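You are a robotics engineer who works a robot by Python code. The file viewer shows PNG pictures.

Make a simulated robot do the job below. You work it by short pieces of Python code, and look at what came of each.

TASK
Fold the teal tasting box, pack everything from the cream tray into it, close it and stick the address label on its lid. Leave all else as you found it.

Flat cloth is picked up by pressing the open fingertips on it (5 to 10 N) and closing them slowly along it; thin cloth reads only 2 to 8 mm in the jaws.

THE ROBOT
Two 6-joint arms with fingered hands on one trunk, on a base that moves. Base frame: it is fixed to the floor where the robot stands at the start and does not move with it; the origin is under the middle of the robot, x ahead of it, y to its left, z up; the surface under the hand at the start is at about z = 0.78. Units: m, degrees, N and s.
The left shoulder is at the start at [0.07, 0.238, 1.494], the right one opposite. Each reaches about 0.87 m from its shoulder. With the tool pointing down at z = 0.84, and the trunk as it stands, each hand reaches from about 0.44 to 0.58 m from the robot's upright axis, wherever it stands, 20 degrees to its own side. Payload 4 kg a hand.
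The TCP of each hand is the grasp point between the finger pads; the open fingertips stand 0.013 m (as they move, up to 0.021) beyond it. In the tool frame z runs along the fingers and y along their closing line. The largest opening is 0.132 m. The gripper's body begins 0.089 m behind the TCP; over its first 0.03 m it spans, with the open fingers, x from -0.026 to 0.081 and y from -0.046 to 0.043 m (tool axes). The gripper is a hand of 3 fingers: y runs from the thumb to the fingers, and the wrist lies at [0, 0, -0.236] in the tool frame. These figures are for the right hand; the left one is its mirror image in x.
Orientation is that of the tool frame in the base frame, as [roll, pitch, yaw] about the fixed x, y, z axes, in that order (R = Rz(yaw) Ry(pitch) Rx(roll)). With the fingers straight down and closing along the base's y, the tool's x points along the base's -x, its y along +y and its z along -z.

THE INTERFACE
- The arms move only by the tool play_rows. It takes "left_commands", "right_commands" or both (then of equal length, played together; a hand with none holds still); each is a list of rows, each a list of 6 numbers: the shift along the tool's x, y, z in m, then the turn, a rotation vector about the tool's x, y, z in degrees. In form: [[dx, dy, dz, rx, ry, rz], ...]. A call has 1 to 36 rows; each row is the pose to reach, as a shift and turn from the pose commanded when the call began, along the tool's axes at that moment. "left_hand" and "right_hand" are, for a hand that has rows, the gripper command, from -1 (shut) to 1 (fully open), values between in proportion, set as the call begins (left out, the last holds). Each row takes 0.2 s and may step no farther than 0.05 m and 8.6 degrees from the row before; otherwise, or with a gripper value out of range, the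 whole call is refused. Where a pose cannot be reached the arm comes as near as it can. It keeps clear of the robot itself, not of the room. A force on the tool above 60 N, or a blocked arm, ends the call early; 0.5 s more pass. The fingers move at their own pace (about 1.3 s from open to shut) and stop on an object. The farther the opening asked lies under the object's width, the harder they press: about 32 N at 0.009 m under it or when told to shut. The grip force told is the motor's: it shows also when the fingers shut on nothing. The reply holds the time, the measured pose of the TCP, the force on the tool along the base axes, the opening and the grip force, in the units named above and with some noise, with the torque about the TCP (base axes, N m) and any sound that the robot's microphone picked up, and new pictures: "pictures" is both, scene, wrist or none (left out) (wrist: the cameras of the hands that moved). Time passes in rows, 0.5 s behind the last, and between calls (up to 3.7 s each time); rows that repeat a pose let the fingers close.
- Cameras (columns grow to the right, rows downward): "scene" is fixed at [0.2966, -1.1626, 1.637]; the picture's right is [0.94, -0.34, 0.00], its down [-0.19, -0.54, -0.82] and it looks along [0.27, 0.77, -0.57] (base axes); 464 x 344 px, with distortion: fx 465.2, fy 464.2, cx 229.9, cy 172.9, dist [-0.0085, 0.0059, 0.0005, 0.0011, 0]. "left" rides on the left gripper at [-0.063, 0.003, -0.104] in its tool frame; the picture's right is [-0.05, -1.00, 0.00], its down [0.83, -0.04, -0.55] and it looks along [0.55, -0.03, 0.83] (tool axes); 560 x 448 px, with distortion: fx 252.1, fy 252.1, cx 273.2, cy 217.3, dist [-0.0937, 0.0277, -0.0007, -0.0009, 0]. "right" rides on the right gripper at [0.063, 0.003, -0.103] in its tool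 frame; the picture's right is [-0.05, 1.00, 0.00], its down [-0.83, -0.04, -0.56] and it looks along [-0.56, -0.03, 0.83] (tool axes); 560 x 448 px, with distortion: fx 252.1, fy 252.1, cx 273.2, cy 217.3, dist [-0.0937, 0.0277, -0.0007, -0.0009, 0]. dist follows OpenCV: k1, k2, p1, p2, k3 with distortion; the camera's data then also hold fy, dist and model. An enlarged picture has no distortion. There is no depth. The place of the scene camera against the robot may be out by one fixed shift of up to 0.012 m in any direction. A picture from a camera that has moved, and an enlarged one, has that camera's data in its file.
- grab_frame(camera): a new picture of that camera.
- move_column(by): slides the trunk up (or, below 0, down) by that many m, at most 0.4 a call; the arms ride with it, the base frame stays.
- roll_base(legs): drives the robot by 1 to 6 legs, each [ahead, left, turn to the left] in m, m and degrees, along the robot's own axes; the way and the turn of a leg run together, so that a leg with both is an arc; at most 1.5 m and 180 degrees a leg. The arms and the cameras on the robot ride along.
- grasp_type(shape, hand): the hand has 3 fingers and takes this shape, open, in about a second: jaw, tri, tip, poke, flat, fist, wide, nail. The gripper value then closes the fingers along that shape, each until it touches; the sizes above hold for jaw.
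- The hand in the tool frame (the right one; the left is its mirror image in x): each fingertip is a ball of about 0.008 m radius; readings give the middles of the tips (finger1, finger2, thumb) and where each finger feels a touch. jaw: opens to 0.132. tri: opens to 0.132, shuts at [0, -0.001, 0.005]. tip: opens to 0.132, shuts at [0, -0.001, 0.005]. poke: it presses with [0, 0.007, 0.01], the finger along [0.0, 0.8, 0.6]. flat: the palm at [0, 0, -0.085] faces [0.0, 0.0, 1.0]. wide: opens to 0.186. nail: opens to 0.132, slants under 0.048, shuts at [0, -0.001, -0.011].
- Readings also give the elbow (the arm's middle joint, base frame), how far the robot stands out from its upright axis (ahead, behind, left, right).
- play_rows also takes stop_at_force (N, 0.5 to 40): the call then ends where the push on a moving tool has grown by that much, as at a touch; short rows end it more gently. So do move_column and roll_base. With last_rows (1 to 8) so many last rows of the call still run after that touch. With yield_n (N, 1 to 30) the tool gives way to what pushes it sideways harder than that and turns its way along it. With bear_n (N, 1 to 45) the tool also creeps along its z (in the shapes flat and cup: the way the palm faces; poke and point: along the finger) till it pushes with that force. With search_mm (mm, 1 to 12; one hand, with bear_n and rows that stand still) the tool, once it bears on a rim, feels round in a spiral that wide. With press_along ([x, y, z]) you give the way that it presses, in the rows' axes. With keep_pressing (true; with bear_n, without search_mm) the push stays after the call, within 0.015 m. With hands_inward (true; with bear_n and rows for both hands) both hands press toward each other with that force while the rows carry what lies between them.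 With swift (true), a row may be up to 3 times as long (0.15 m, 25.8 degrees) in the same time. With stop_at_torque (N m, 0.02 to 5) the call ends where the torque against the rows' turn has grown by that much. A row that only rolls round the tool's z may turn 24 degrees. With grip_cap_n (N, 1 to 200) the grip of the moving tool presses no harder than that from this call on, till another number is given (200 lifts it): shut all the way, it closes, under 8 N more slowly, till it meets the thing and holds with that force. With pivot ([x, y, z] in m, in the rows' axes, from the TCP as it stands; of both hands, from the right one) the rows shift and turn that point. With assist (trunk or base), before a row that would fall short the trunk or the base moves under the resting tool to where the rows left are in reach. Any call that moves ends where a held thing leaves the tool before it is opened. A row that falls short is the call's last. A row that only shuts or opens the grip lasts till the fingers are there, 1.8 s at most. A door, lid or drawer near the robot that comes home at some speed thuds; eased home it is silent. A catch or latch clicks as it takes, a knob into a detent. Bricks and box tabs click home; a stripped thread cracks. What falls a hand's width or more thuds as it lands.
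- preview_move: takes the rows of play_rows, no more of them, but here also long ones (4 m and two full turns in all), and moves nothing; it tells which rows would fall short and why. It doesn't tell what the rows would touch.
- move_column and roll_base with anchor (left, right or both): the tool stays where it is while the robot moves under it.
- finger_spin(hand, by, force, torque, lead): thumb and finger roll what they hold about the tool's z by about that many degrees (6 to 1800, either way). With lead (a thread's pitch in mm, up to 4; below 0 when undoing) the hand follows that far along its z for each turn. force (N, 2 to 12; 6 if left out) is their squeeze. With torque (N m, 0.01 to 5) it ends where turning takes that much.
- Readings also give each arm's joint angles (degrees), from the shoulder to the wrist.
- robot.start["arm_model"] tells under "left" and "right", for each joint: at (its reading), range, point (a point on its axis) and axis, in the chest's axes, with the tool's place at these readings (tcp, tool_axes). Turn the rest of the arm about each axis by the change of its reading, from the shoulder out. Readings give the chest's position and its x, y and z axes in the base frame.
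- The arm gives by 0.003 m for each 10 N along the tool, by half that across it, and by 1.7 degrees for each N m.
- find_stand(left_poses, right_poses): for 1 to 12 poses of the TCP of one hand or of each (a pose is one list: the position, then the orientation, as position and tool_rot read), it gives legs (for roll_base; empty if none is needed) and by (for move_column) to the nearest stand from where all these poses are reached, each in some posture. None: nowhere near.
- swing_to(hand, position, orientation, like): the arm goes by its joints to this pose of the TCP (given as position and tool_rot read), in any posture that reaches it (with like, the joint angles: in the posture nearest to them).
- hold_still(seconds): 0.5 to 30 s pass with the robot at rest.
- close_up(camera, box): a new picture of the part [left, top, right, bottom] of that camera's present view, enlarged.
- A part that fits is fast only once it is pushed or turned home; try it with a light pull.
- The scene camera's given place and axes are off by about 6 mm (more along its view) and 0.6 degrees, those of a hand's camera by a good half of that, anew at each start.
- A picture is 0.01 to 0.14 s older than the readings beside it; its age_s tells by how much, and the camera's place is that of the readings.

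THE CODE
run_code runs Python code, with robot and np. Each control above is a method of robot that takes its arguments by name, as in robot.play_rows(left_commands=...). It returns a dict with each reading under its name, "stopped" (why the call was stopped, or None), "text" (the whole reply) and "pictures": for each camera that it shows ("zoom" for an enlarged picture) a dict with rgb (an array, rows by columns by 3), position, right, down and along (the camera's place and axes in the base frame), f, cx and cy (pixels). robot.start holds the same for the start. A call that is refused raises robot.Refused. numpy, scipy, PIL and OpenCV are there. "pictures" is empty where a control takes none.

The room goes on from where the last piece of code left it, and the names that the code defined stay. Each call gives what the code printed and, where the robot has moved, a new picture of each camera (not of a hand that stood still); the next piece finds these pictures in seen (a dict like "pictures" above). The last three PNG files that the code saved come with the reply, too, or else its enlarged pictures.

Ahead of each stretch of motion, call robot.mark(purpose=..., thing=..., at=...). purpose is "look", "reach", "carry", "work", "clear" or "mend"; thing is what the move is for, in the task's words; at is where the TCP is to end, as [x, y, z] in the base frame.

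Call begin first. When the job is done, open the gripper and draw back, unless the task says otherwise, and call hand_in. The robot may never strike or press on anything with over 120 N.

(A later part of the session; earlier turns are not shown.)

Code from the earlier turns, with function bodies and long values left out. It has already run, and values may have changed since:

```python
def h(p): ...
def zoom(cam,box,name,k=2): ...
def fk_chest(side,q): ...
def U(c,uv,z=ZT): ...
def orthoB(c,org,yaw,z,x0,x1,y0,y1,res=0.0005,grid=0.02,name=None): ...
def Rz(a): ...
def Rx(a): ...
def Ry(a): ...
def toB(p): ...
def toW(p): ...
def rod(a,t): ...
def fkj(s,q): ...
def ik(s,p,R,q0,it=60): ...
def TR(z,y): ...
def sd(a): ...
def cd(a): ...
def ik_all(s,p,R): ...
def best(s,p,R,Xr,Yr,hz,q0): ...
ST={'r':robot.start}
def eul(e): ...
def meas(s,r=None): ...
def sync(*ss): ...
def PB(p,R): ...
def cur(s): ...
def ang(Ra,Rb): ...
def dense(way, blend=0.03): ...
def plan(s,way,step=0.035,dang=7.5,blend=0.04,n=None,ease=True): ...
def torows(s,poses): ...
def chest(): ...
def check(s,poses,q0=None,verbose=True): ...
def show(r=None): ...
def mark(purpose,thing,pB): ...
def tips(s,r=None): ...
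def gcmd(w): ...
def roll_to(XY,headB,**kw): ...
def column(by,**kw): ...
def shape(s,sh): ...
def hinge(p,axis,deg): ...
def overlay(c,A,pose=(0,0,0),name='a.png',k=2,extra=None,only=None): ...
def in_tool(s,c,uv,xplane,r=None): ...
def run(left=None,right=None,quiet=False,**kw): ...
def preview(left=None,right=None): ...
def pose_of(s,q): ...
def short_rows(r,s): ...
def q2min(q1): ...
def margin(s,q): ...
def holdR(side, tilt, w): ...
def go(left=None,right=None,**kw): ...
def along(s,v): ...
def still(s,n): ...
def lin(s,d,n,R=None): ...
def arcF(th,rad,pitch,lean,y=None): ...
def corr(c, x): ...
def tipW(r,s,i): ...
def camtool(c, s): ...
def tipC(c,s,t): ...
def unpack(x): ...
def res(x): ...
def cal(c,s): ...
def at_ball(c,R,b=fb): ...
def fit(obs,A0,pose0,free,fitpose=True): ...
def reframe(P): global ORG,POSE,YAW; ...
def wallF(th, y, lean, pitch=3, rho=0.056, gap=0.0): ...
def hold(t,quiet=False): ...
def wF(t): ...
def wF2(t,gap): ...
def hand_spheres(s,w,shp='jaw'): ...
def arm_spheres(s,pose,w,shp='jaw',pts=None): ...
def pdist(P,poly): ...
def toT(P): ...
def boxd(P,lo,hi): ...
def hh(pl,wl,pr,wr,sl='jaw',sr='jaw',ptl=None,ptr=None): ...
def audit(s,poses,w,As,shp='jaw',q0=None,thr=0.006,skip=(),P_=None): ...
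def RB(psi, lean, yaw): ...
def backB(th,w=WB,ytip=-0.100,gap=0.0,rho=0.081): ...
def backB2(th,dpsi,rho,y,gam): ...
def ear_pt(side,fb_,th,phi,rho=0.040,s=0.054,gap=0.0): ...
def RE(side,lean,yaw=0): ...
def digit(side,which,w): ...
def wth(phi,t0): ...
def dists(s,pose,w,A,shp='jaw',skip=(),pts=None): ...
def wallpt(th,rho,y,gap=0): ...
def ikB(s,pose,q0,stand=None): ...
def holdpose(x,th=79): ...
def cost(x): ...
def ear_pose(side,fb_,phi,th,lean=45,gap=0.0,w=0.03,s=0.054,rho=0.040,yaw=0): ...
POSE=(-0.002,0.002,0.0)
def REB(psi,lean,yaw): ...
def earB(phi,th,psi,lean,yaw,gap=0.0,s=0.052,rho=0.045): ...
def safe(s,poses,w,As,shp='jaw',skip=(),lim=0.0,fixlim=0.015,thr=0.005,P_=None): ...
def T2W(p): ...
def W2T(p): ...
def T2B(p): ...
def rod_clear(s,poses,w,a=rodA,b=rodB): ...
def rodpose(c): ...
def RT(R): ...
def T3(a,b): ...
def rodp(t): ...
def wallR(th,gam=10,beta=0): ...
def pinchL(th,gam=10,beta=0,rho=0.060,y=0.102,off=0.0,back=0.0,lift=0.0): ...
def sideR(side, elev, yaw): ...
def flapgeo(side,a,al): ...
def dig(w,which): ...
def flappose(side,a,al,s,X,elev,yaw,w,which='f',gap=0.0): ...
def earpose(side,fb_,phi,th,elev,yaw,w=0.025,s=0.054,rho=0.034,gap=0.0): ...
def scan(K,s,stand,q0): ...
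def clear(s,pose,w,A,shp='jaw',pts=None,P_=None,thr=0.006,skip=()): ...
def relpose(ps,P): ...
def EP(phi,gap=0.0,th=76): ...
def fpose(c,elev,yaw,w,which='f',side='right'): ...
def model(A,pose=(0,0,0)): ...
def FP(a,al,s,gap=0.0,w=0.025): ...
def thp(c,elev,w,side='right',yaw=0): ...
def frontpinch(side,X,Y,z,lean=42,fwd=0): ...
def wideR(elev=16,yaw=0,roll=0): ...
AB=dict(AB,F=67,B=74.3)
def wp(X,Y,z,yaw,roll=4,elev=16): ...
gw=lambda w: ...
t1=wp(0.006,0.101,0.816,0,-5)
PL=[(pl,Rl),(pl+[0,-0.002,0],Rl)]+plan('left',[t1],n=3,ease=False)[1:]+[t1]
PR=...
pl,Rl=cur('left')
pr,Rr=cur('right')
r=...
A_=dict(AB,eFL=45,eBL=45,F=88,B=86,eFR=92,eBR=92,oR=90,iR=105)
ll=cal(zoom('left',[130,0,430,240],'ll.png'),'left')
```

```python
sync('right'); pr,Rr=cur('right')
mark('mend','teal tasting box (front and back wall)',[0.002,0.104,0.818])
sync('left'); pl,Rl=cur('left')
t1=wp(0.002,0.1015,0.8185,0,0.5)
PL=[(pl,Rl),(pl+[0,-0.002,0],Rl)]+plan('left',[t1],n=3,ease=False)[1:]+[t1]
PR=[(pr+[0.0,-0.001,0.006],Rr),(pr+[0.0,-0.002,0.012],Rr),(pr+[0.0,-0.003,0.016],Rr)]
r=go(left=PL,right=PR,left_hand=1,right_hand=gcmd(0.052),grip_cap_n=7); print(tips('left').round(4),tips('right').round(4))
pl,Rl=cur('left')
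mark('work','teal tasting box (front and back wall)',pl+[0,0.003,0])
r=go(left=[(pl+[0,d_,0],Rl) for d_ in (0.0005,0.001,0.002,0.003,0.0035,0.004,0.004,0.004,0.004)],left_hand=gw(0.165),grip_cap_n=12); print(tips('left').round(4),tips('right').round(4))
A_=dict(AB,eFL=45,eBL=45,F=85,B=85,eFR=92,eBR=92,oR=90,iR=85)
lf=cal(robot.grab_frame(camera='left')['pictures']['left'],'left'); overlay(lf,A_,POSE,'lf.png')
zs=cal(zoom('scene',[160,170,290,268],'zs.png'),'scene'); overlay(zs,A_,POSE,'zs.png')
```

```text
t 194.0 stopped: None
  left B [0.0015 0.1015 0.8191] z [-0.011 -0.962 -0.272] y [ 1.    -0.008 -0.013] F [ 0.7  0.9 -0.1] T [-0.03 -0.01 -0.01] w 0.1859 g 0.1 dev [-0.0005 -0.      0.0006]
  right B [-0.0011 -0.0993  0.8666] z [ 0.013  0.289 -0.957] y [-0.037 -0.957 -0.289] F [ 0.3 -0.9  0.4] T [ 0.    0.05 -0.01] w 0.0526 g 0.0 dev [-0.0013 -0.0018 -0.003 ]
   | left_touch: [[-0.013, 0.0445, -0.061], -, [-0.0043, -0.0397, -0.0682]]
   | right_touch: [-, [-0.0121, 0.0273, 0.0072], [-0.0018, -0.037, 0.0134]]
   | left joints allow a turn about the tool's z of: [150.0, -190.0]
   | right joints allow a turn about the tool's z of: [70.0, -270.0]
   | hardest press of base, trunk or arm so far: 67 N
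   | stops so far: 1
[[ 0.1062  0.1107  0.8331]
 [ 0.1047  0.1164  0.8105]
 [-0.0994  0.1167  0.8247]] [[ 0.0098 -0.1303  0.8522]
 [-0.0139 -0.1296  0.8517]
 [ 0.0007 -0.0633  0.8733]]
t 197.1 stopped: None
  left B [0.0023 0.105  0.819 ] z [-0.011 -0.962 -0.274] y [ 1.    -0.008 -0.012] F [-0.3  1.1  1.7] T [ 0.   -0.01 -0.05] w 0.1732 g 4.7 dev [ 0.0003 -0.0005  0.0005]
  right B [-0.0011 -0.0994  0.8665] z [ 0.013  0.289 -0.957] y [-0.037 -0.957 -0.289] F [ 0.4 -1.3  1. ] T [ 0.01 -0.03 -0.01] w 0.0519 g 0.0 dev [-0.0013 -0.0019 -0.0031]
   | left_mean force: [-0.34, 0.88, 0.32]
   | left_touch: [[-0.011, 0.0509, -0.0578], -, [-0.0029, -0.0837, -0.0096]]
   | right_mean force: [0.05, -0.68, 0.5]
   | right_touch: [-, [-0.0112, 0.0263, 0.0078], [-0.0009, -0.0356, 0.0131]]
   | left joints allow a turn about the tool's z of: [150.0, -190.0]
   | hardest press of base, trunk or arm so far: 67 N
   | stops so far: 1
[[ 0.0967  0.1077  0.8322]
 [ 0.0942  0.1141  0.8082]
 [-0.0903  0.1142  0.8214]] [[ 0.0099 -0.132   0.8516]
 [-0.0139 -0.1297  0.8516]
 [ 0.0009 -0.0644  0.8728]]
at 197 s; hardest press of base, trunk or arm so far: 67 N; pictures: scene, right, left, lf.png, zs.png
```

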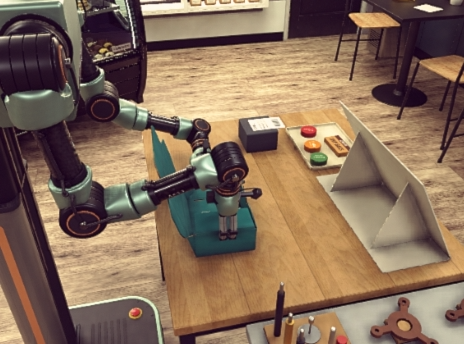

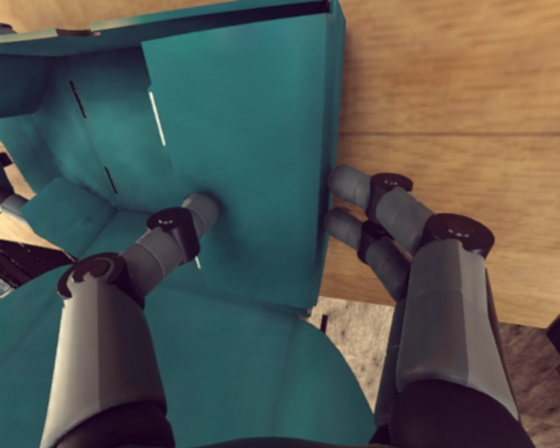

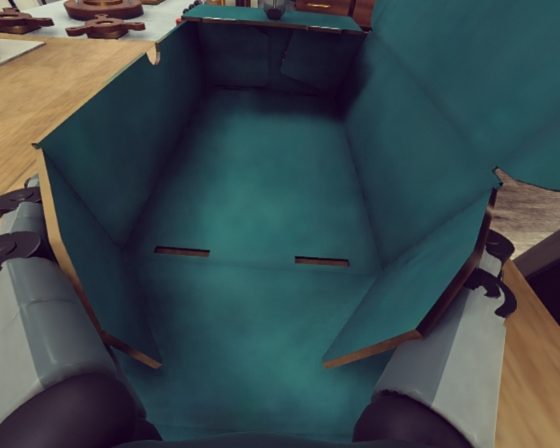

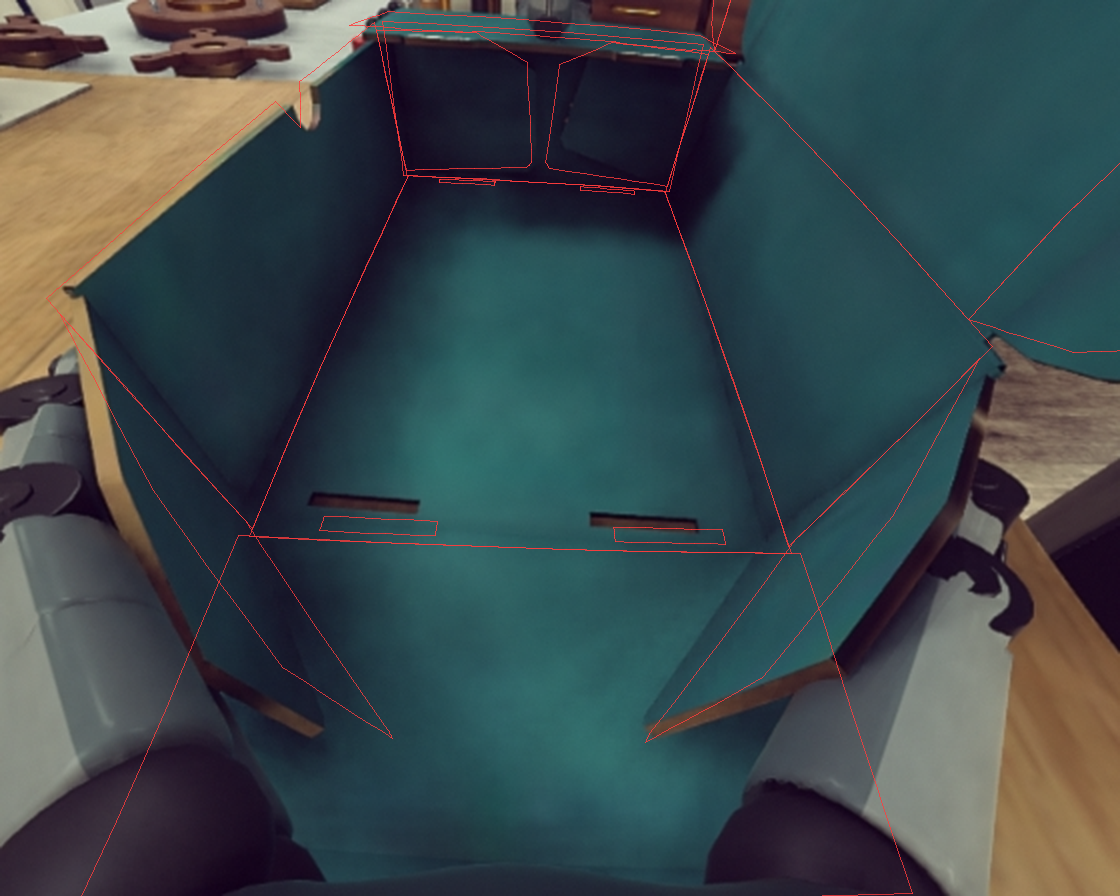

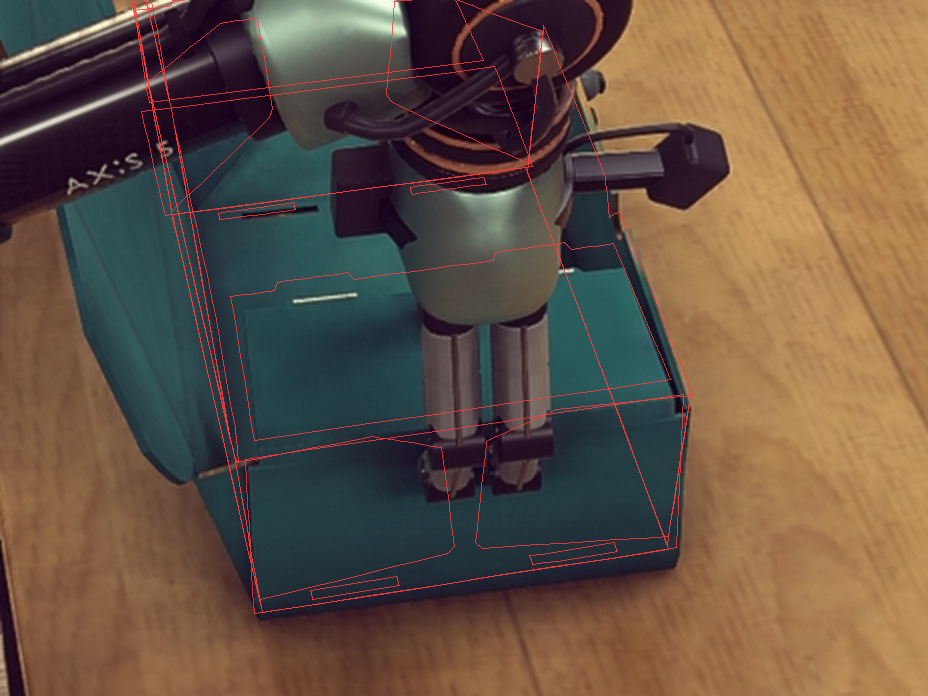

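```python
sync('right'); pr,Rr=cur('right')
PR=[(pr+[0.001,dy,dz],Rr) for dy,dz in [(0.0,-0.004),(0.0,-0.008),(0.0,-0.010),(0.0,-0.010),(0.0,-0.010)]]
mark('work','teal tasting box (right inner wall)',PR[-1][0])
r=go(right=PR); print(tips('right').round(4),tips('left').round(4))
A_=dict(AB,eFL=40,eBL=45,F=89,B=76,eFR=92,eBR=92,oR=91,iR=98)
lf=cal(robot.grab_frame(camera='left')['pictures']['left'],'left'); overlay(lf,A_,(0.003,-0.005,-0.8),'lf.png')
zs=cal(zoom('scene',[160,170,290,268],'zs.png'),'scene'); overlay(zs,A_,(0.003,-0.005,-0.8),'zs.png')
```

```text
t 198.6 stopped: None
  left B [0.0018 0.1051 0.819 ] z [-0.014 -0.962 -0.274] y [ 1.    -0.011 -0.012] F [-1.6  2.   2.3] T [-0.04  0.01 -0.15] w 0.1661 g 7.6 dev [-0.0002 -0.0004  0.0005]
  right B [-0.0014 -0.0991  0.8582] z [ 0.015  0.29  -0.957] y [-0.036 -0.956 -0.291] F [ 0.7 -0.5  2.6] T [ 0.08 -0.   -0.01] w 0.0525 g 0.1 dev [-0.0013  0.0003  0.0017]
   | left_mean force: [-0.56, 2.37, 1.06]
   | left_touch: [[-0.0124, 0.083, -0.0056], [0.0107, 0.0839, -0.002], [-0.0024, -0.0815, -0.0093]]
   | right_mean force: [1.09, -0.87, 3.29]
   | right_touch: [-, [-0.0112, 0.0272, 0.008], [-0.0012, -0.0343, 0.0118]]
   | right joints allow a turn about the tool's z of: [70.0, -270.0]
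   | hardest press of base, trunk or arm so far: 67 N
   | stops so far: 1
[[ 0.0095 -0.1317  0.8433]
 [-0.0144 -0.1295  0.8423]
 [ 0.0005 -0.0642  0.8645]] [[ 0.0917  0.1062  0.8308]
 [ 0.0908  0.112   0.8081]
 [-0.0885  0.112   0.8217]]
at 199 s; hardest press of base, trunk or arm so far: 67 N; pictures: scene, right, left, lf.png, zs.png
```

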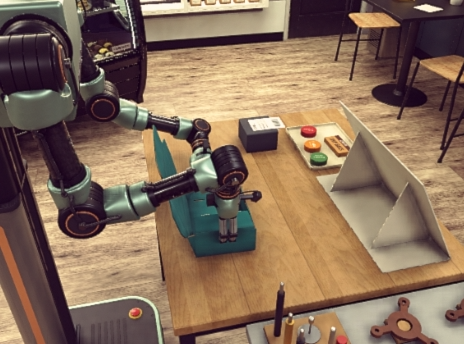

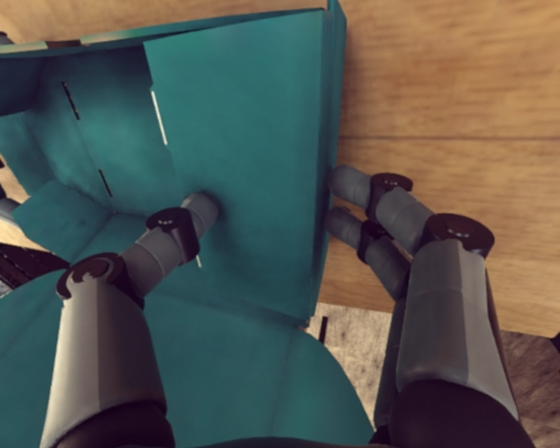

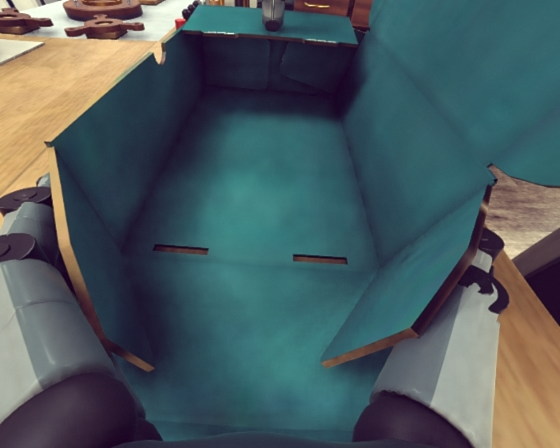

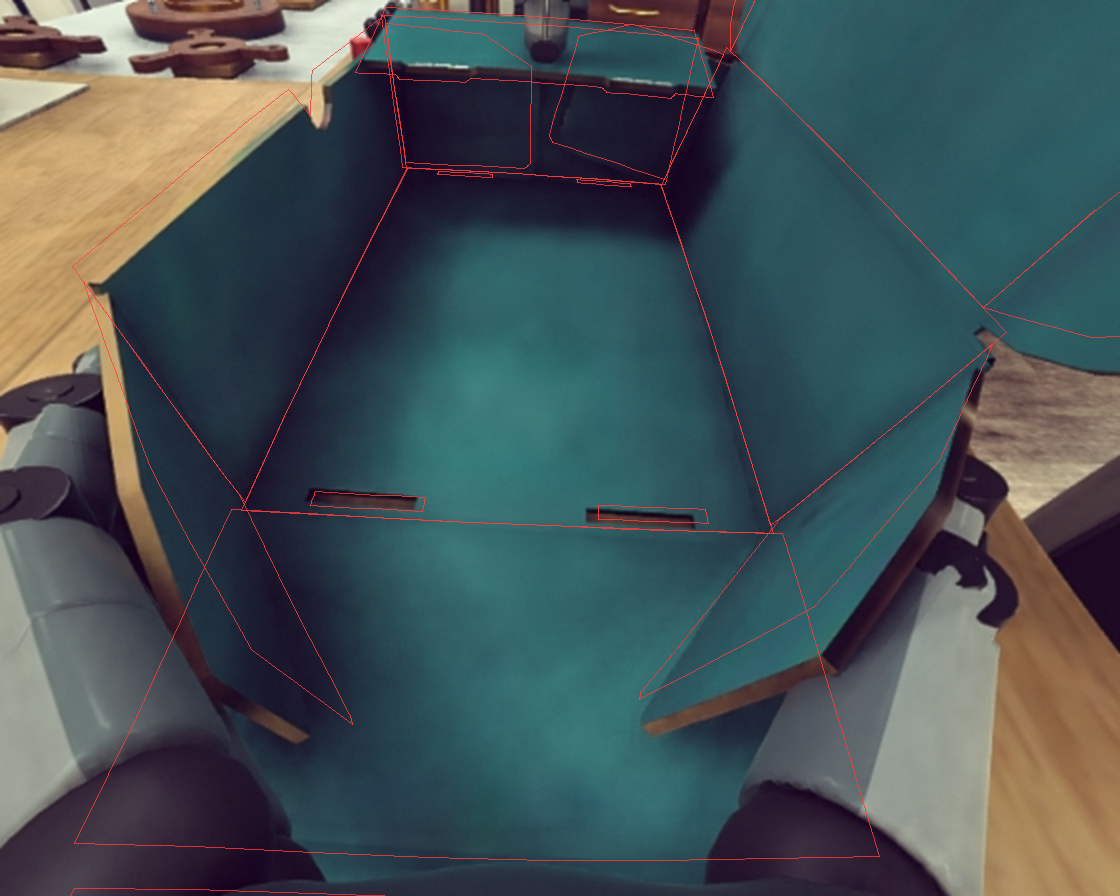

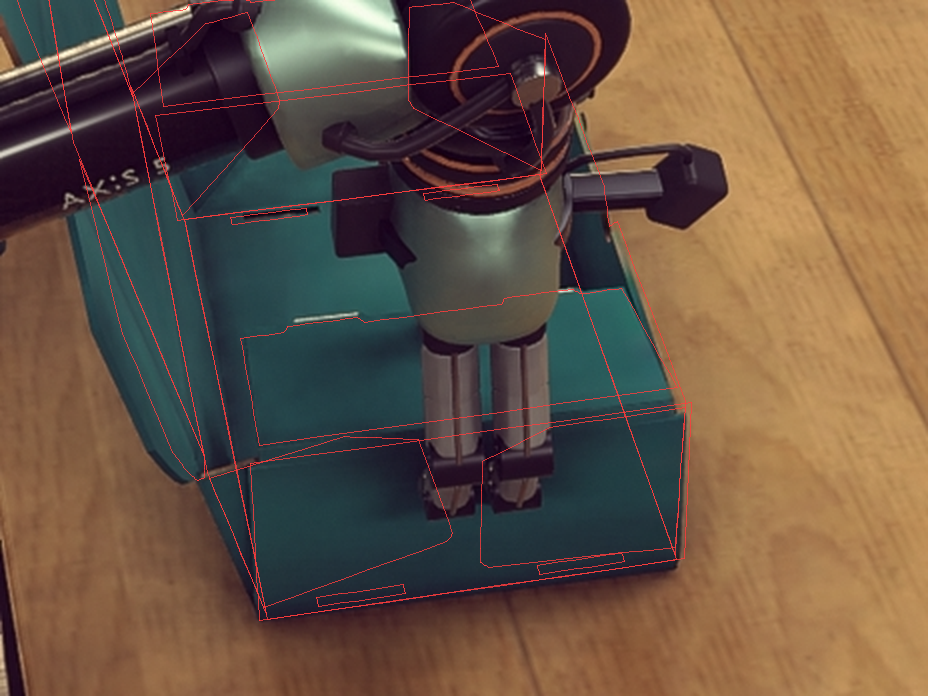

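```python
reframe((0.004,-0.005,-1.0))
pl,Rl=cur('left')
mark('work','teal tasting box (front and back wall)',pl)
r=go(left=[(pl+[0.002*t,0.001*t,0],Rl) for t in (0.3,0.6,1,1,1,1,1,1)],left_hand=gw(0.152),grip_cap_n=18); print(tips('right').round(4),tips('left').round(4))
A_=dict(AB,eFL=40,eBL=45,F=92,B=86,eFR=92,eBR=92,oR=91,iR=98)
lf=cal(robot.grab_frame(camera='left')['pictures']['left'],'left'); overlay(lf,A_,POSE,'lf.png')
zs=cal(zoom('scene',[160,170,290,268],'zs.png'),'scene'); overlay(zs,A_,POSE,'zs.png')
```

```text
frame [ 0.5945 -0.2311  0.    ] -8.06 robot at [-0.422  0.049  1.344]
t 200.7 stopped: None
  left B [-0.0003  0.1112  0.8199] z [ 0.015 -0.961 -0.277] y [ 1.     0.018 -0.01 ] F [ 1.   2.7 -0.1] T [ 0.04 -0.05  0.2 ] w 0.1563 g 15.0 dev [ 0.0017 -0.0002  0.0014]
  right B [-0.0033 -0.0955  0.8583] z [ 0.006  0.286 -0.958] y [-0.021 -0.958 -0.286] F [-1.5 -3.5  1.2] T [-0.05 -0.03  0.  ] w 0.0525 g 0.1 dev [-0.0008 -0.0011  0.0018]
   | left_mean force: [1.45, 3.2, 0.57]
   | left_touch: [[-0.0119, 0.0772, -0.0019], [0.0107, 0.0758, 0.0013], [-0.0003, -0.0757, -0.0064]]
   | right_mean force: [-1.29, -2.79, 1.25]
   | right_touch: [[0.0119, 0.0277, 0.0068], [-0.0107, 0.0284, 0.0066], [-0.0003, -0.0318, 0.0119]]
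   | left joints allow a turn about the tool's z of: [150.0, -190.0]
   | hardest press of base, trunk or arm so far: 67 N
   | stops so far: 1
[[ 0.0082 -0.128   0.8435]
 [-0.016  -0.1271  0.8441]
 [-0.0019 -0.0605  0.8645]] [[ 0.0832  0.11    0.8313]
 [ 0.0813  0.1165  0.8082]
 [-0.0843  0.1109  0.8213]]
at 201 s; hardest press of base, trunk or arm so far: 67 N; pictures: scene, left, lf.png, zs.png
```

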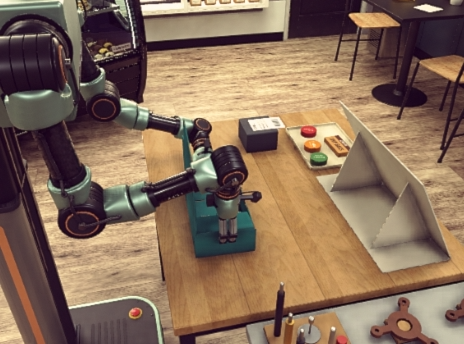

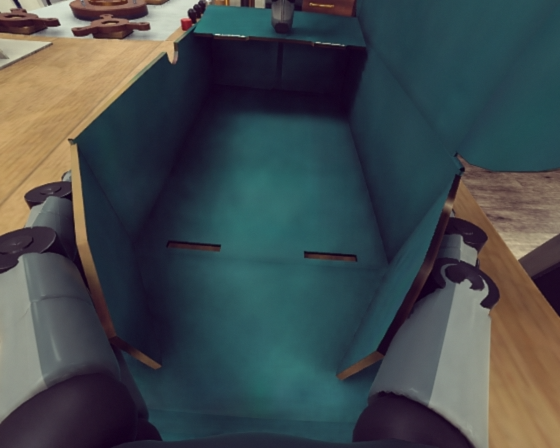

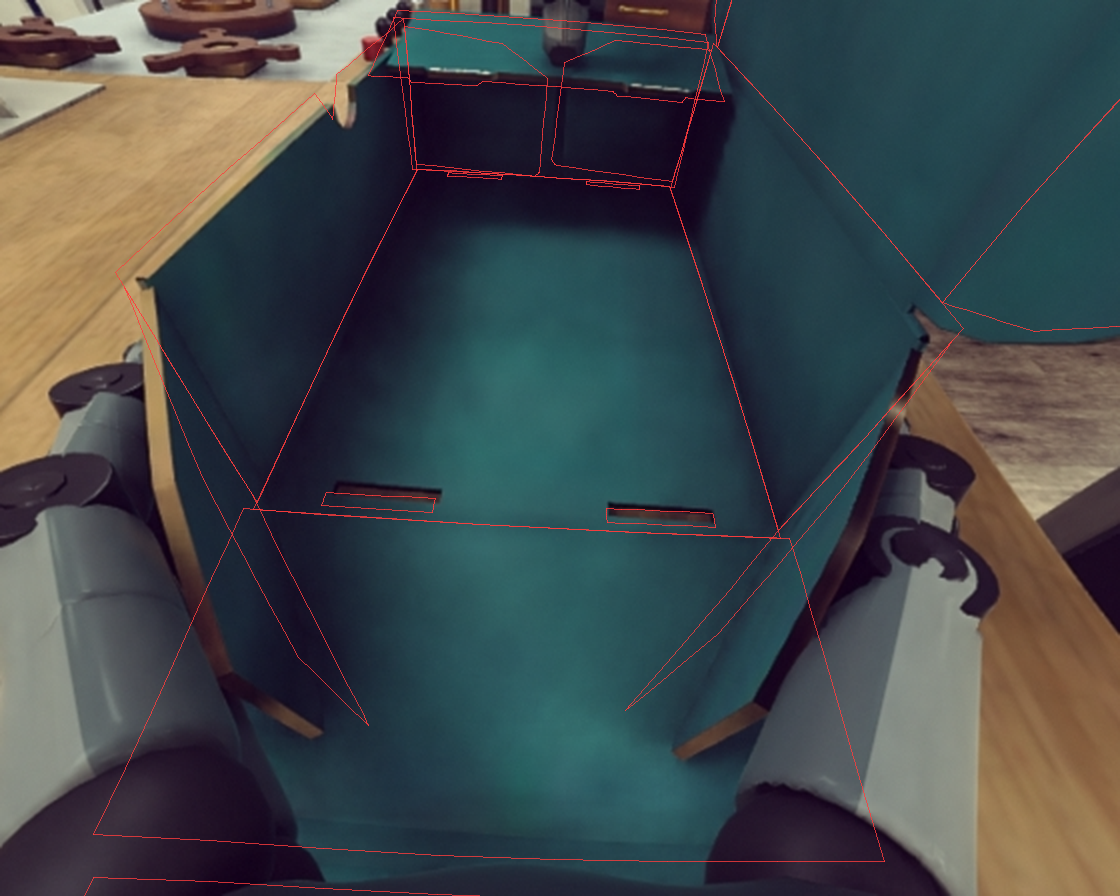

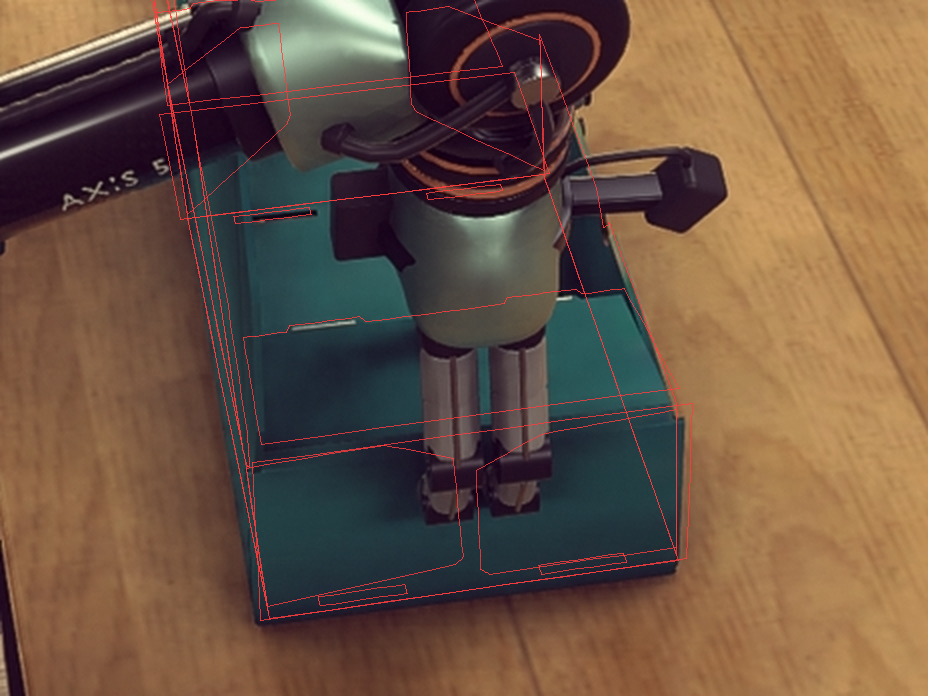

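```python
reframe((-0.0015,-0.002,0.3))
r=go(left=still('left',1),left_hand=gw(0.1615),quiet=True); print(tips('left').round(4),r['left_finger_force'])
pr,Rr=cur('right')
PR=[(pr+[0.002,dy,dz],Rr) for dy,dz in [(-0.002,-0.004),(-0.004,-0.009),(-0.006,-0.014),(-0.008,-0.018),(-0.009,-0.020),(-0.009,-0.020),(-0.009,-0.020)]]
mark('work','teal tasting box (right inner wall)',PR[-1][0])
r=go(right=PR,right_hand=-1,grip_cap_n=12,stop_at_force=25); print(r['right_fingertips'],tips('right').round(4),tips('left').round(4))
A_=dict(AB,eFL=40,eBL=45,F=90,B=87,eFR=91,eBR=91,oR=90,iR=125)
ll=cal(zoom('left',[130,0,430,240],'ll.png'),'left'); overlay(ll,A_,POSE,'ll.png')
```

```text
frame [ 0.5927 -0.2328  0.    ] -7.76 robot at [-0.42   0.052  1.343]
[[ 0.0885  0.1126  0.8306]
 [ 0.0867  0.1195  0.8065]
 [-0.0831  0.1156  0.8213]] 4.9
t 204.0 stopped: None
  left B [0.0024 0.1123 0.8188] z [ 0.001 -0.961 -0.275] y [ 1.     0.005 -0.013] F [ 0.1  1.3 -0.1] T [ 0.   -0.02 -0.01] w 0.1617 g 1.5 dev [ 0.0022 -0.0012  0.0003]
  right B [-0.0009 -0.1019  0.8369] z [ 0.009  0.286 -0.958] y [-0.025 -0.958 -0.286] F [-0.3 -1.2  1.1] T [-0.06 -0.03 -0.02] w 0.0356 g 10.3 dev [-0.0015 -0.0005  0.0004]
   | left_mean force: [-0.07, 2.11, 0.59]
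   | left_touch: [[-0.0118, 0.0793, -0.0053], [0.0117, 0.0788, -0.0008], [-0.0012, -0.0791, -0.0091]]
   | right_mean force: [-0.26, -1.36, 2.45]
   | right_touch: [[0.0123, 0.0199, 0.0053], [-0.0112, 0.0197, 0.006], [-0.0001, -0.0162, 0.0073]]
   | right joints allow a turn about the tool's z of: [70.0, -260.0]
   | hardest press of base, trunk or arm so far: 67 N
   | stops so far: 1
[[0.0117, 0.0255, 0.005], [-0.012, 0.0257, 0.0052], [-0.0002, -0.0229, 0.003]] [[ 0.0102 -0.1252  0.8248]
 [-0.0135 -0.1247  0.8246]
 [-0.0005 -0.0791  0.8406]] [[ 0.0905  0.1124  0.8305]
 [ 0.0879  0.1188  0.807 ]
 [-0.0853  0.1155  0.8207]]
at 205 s; hardest press of base, trunk or arm so far: 67 N; pictures: scene, right, left, ll.png
```

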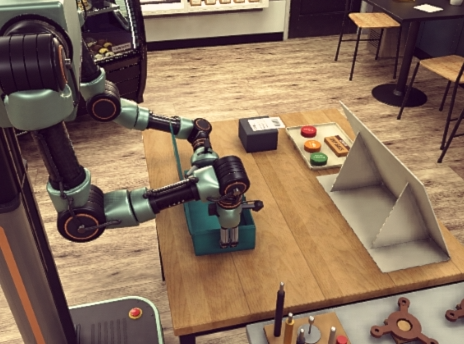

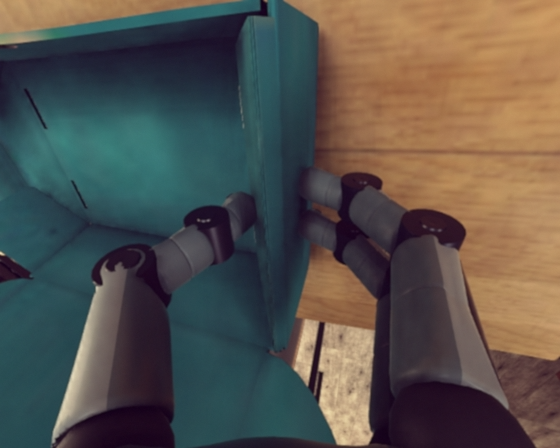

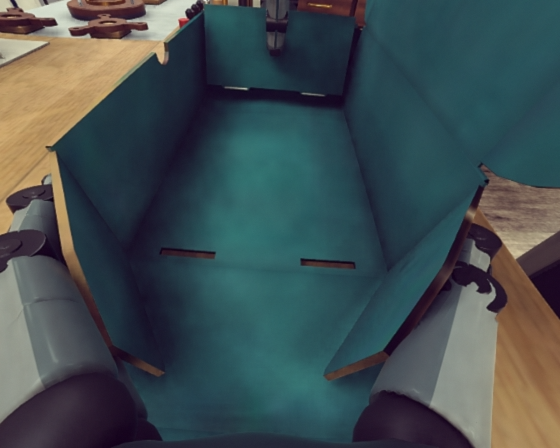

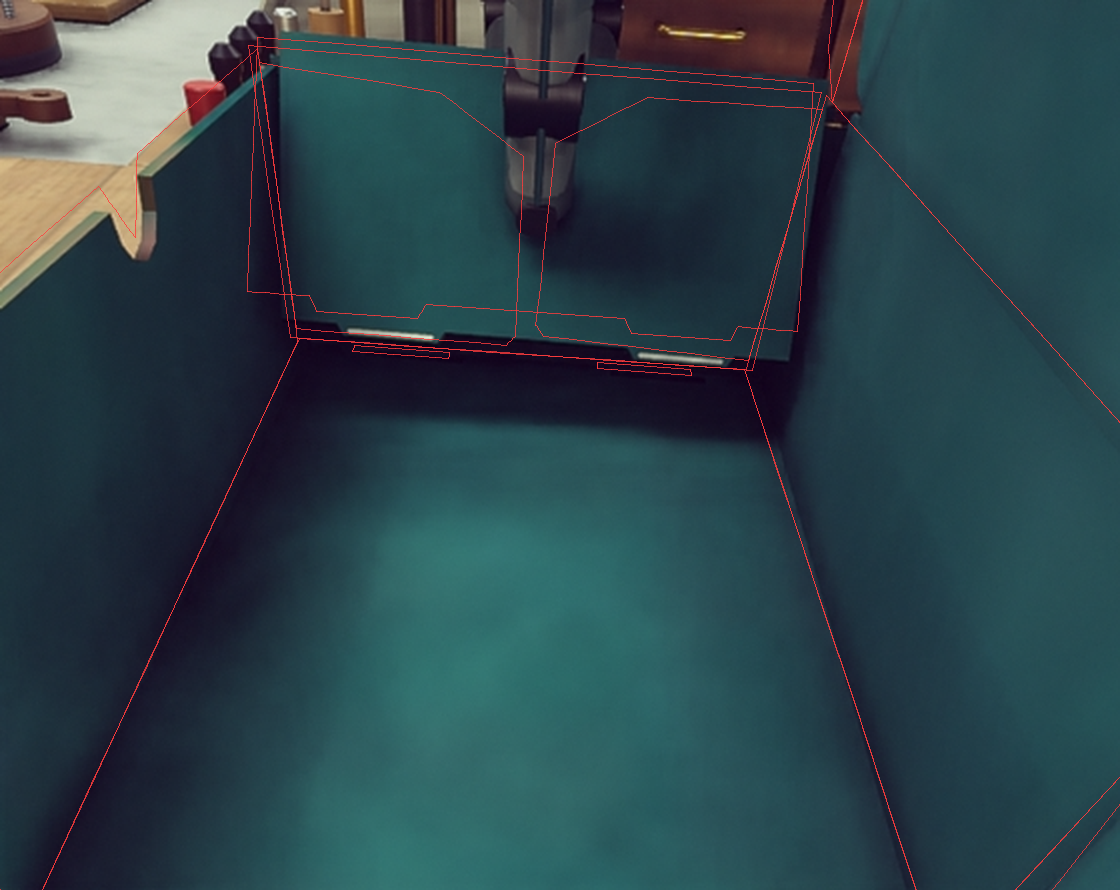

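```python
pr,Rr=cur('right')
PR=[(pr+[0.0,dy,dz],Rr) for dy,dz in [(-0.003,-0.003),(-0.006,-0.006),(-0.009,-0.009),(-0.012,-0.012),(-0.014,-0.014),(-0.015,-0.014),(-0.015,-0.014),(-0.015,-0.014)]]
mark('work','teal tasting box (right inner wall)',PR[-1][0])
r=go(right=PR,right_hand=-1,grip_cap_n=20,stop_at_force=25); print(r['right_fingertips'],tips('right').round(4),tips('left').round(4))
A_=dict(AB,eFL=40,eBL=45,F=90,B=87,eFR=90,eBR=90,oR=90,iR=180)
ll=cal(zoom('left',[170,0,390,176],'ll.png'),'left'); overlay(ll,A_,POSE,'ll.png',only=['base','slotR0','slotR1','iR'])
zs=cal(zoom('scene',[160,170,290,268],'zs.png'),'scene')
```

```text
t 207.3 stopped: None
  left B [0.0013 0.1132 0.8189] z [ 0.004 -0.962 -0.272] y [ 1.     0.008 -0.011] F [0.2 0.3 0.7] T [ 0.05 -0.02  0.02] w 0.1607 g 1.3 dev [ 0.0012 -0.0003  0.0004]
  right B [-0.0011 -0.1113  0.8274] z [ 0.012  0.294 -0.956] y [-0.023 -0.956 -0.294] F [-2.2  6.1 13.8] T [-0.09  0.03 -0.01] w 0.0158 g 20.7 dev [-0.0016  0.0051  0.0049]
   | left_mean force: [0.13, 0.06, 0.83]
   | left_touch: [[-0.0099, 0.0485, -0.06], [0.011, 0.0805, -0.0001], [-0.001, -0.0805, -0.0111]]
   | right_mean force: [-2.0, 5.66, 14.56]
   | right_touch: [[0.0119, 0.004, 0.0044], [-0.0125, 0.0043, 0.004], [-0.0007, -0.0071, 0.0015]]
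   | right joints allow a turn about the tool's z of: [70.0, -260.0]
   | hardest press of base, trunk or arm so far: 67 N
   | stops so far: 1
[[0.0127, 0.0089, 0.002], [-0.0118, 0.0087, 0.0016], [0.0001, -0.0125, 0.0015]] [[ 0.0114 -0.1196  0.8229]
 [-0.013  -0.1189  0.8233]
 [-0.0007 -0.0989  0.8296]] [[ 0.0905  0.1141  0.8301]
 [ 0.0899  0.119   0.8066]
 [-0.0869  0.1176  0.8216]]
at 207 s; hardest press of base, trunk or arm so far: 67 N; pictures: scene, right, ll.png, zs.png
```

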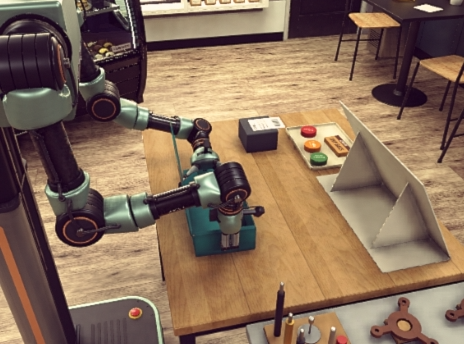

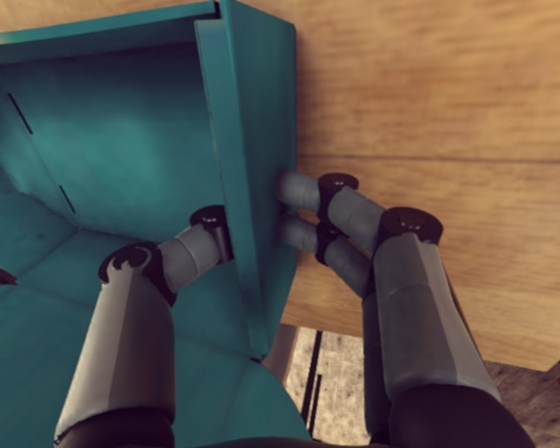

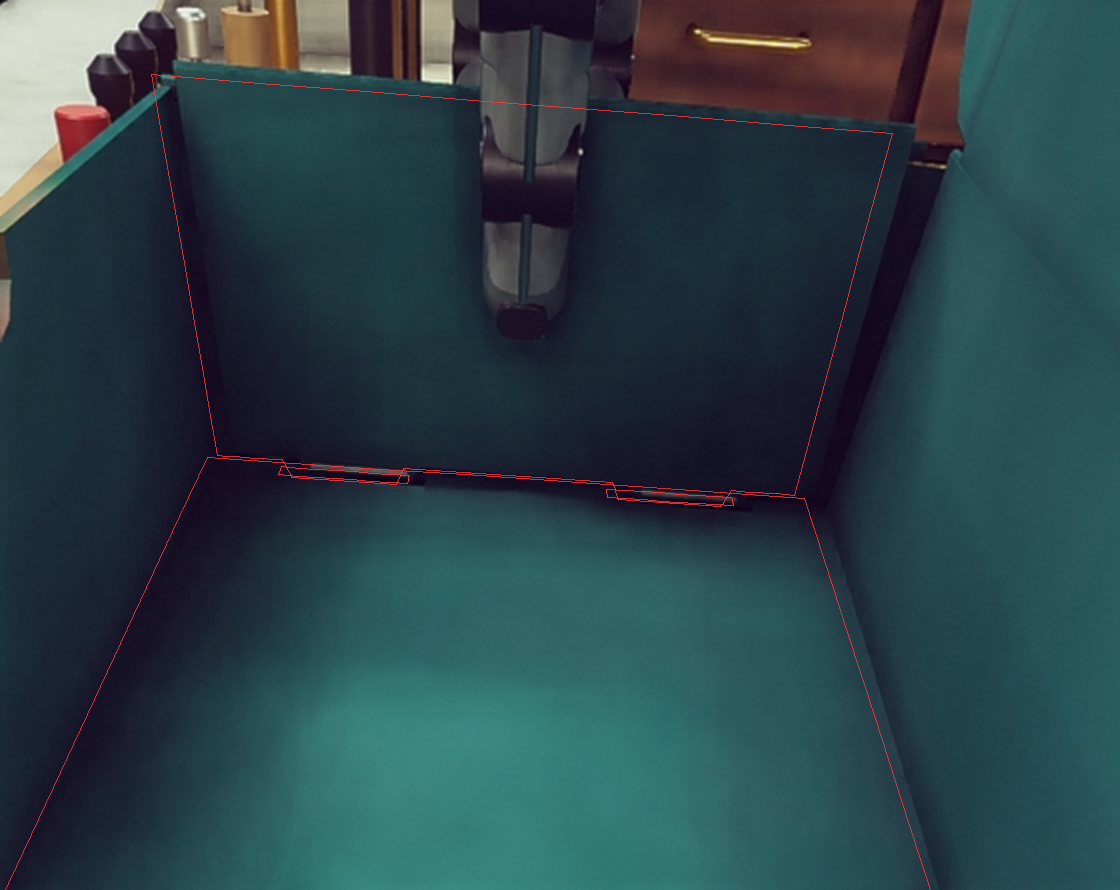

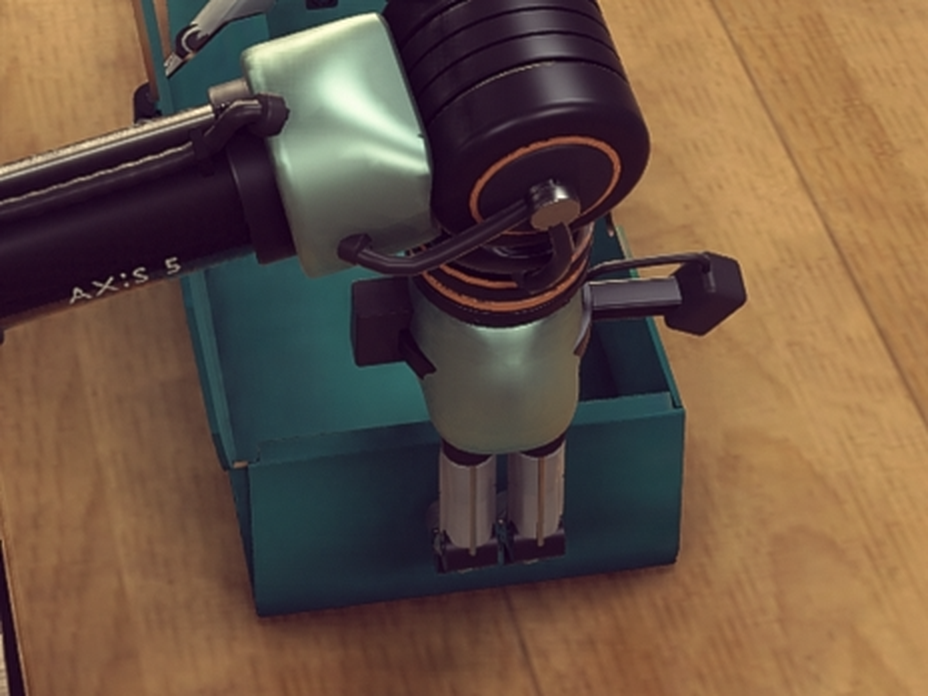

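```python
z1=cal(zoom('left',[205,60,345,130],'z1.png'),'left')
z2=cal(zoom('left',[185,0,265,64],'z2.png'),'left')
z3=cal(zoom('scene',[185,215,265,262],'z3.png'),'scene')
print(ST['r']['text'])
```

```text
time: 207.3
left_position: [0.6093, -0.1209, 0.8189]
left_tool_rot: [-177.6, 74.2, 85.0]
left_force: [0.2, 0.3, 0.7]
left_mean force: [0.13, 0.06, 0.83]
left_ft_torque: [0.05, -0.03, 0.02]
left_width: 0.1607
left_finger_force: 1.3
left_shape: wide
left_fingertips: [[-0.0117, 0.089, -0.0036], [0.0123, 0.0887, -0.0019], [-0.0002, -0.0882, -0.0054]]
left_touch: [[-0.0099, 0.0485, -0.06], [0.011, 0.0805, -0.0001], [-0.001, -0.0805, -0.0111]]
left_joint angles: [9.2, 4.2, 0.0, 58.2, 78.2, -87.3, -22.0]
left_elbow: [0.3593, 0.1207, 1.0333]
right_position: [0.5766, -0.343, 0.8274]
right_tool_rot: [-162.9, -0.3, -9.2]
right_force: [-1.4, 6.3, 13.8]
right_mean force: [-2.0, 5.66, 14.56]
right_ft_torque: [-0.09, 0.04, -0.01]
right_width: 0.0158
right_finger_force: 20.7
right_shape: jaw
right_fingertips: [[0.0127, 0.0089, 0.002], [-0.0118, 0.0087, 0.0016], [0.0001, -0.0125, 0.0015]]
right_touch: [[0.0119, 0.004, 0.0044], [-0.0125, 0.0043, 0.004], [-0.0007, -0.0071, 0.0015]]
right_joint angles: [-0.6, 1.8, 0.0, 101.4, 19.1, -99.0, 96.4]
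right_elbow: [0.2496, -0.3824, 1.0236]
right joints allow a turn about the tool's z of: [70.0, -260.0]
trunk travel left (down, up): [-0.79, 0.15]
robot x, y, heading: [0.1798, -0.1257, -6.1]
stands out: [0.524, 0.265, 0.324, 0.295]
chest position: [0.1821, -0.1206, 1.343]
chest axes: [[0.9942, -0.1072, -0.0002], [0.1072, 0.9942, -0.0015], [0.0004, 0.0014, 1.0]]
hardest press of base, trunk or arm so far: 67 N
stops so far: 1
at 207 s; hardest press of base, trunk or arm so far: 67 N; pictures: z1.png, z2.png, z3.png
```

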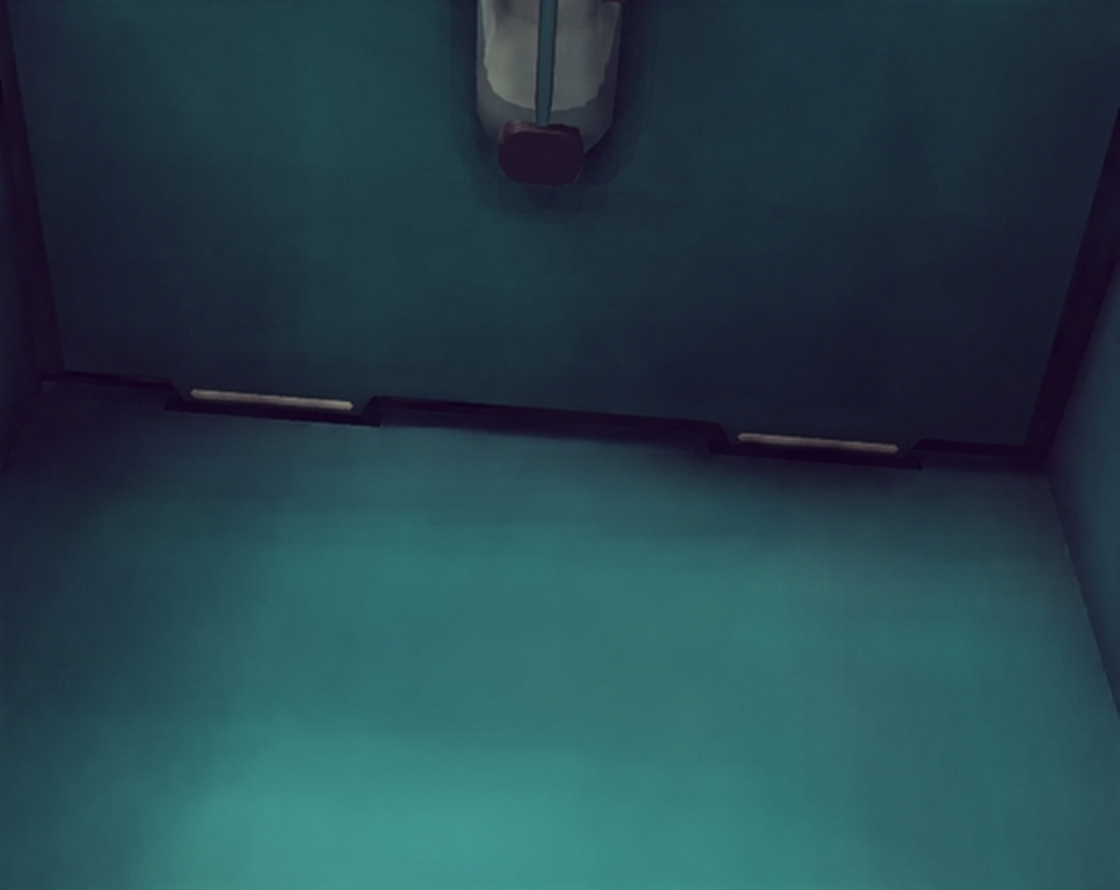

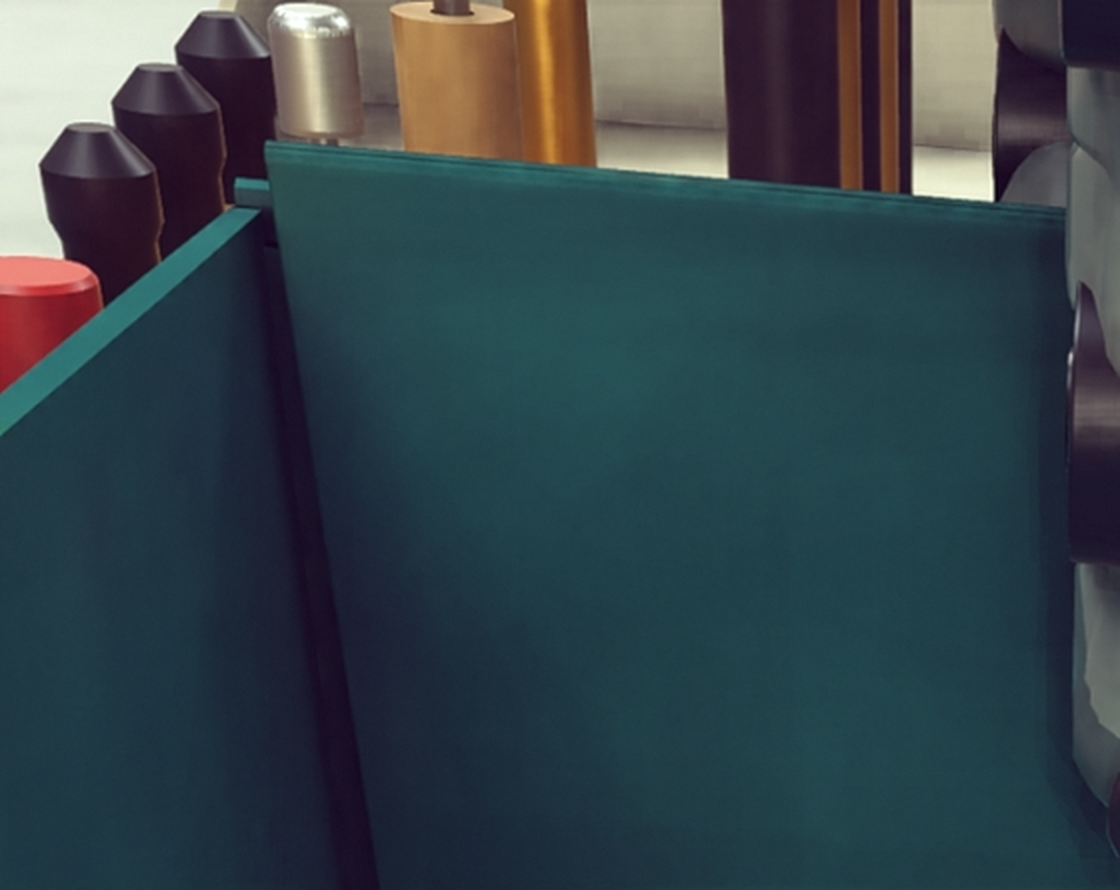

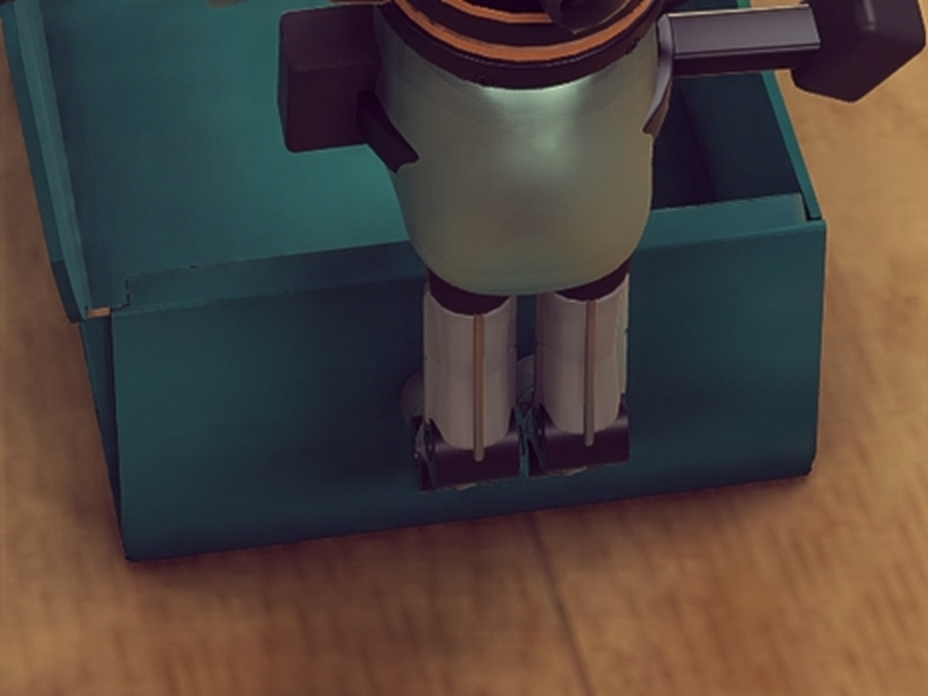

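```python
pr,Rr=cur('right')
PR=[(pr+[-0.0005,dy,dz],Rr) for dy,dz in [(0.001,-0.003),(0.002,-0.007),(0.002,-0.011),(0.002,-0.014),(0.002,-0.014),(0.002,-0.014)]]
mark('work','teal tasting box (right tabs)',PR[-1][0])
r=go(right=PR,right_hand=-1,grip_cap_n=24); print(r['right_fingertips'],tips('right').round(4))
z1=cal(zoom('left',[205,60,345,130],'z1.png'),'left')
z2=cal(zoom('left',[185,0,375,150],'z2.png'),'left')
```

```text
t 208.6 stopped: None
  left B [-0.0009  0.1126  0.8208] z [ 0.004 -0.962 -0.272] y [ 1.     0.008 -0.011] F [0.9 1.2 0.1] T [-0.    0.02 -0.02] w 0.1595 g 0.6 dev [-0.0011 -0.0009  0.0023]
  right B [-0.     -0.1137  0.8221] z [ 0.02   0.292 -0.956] y [-0.022 -0.956 -0.292] F [-2.6 -2.3 32.6] T [-0.1   0.02 -0.02] w 0.0174 g 23.8 dev [-0.0001  0.0007  0.0136]
   | left_mean force: [1.35, 0.81, 0.11]
   | left_touch: [[-0.0119, 0.0813, -0.0079], [0.0107, 0.0804, -0.0019], [-0.0024, -0.0785, -0.0094]]
   | right_mean force: [-4.01, -2.13, 31.74]
   | right_touch: [[0.0112, 0.0035, 0.0038], [-0.012, 0.0027, 0.0041], [-0.0005, -0.0068, 0.0006]]
   | right joints allow a turn about the tool's z of: [70.0, -260.0]
   | hardest press of base, trunk or arm so far: 67 N
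   | stops so far: 1
[[0.0119, 0.0083, 0.0], [-0.0113, 0.0073, -0.0001], [-0.0001, -0.0129, 0.003]] [[ 0.0117 -0.122   0.8198]
 [-0.0115 -0.1204  0.8199]
 [ 0.0002 -0.1005  0.823 ]]
at 209 s; hardest press of base, trunk or arm so far: 67 N; pictures: scene, right, z1.png, z2.png
```

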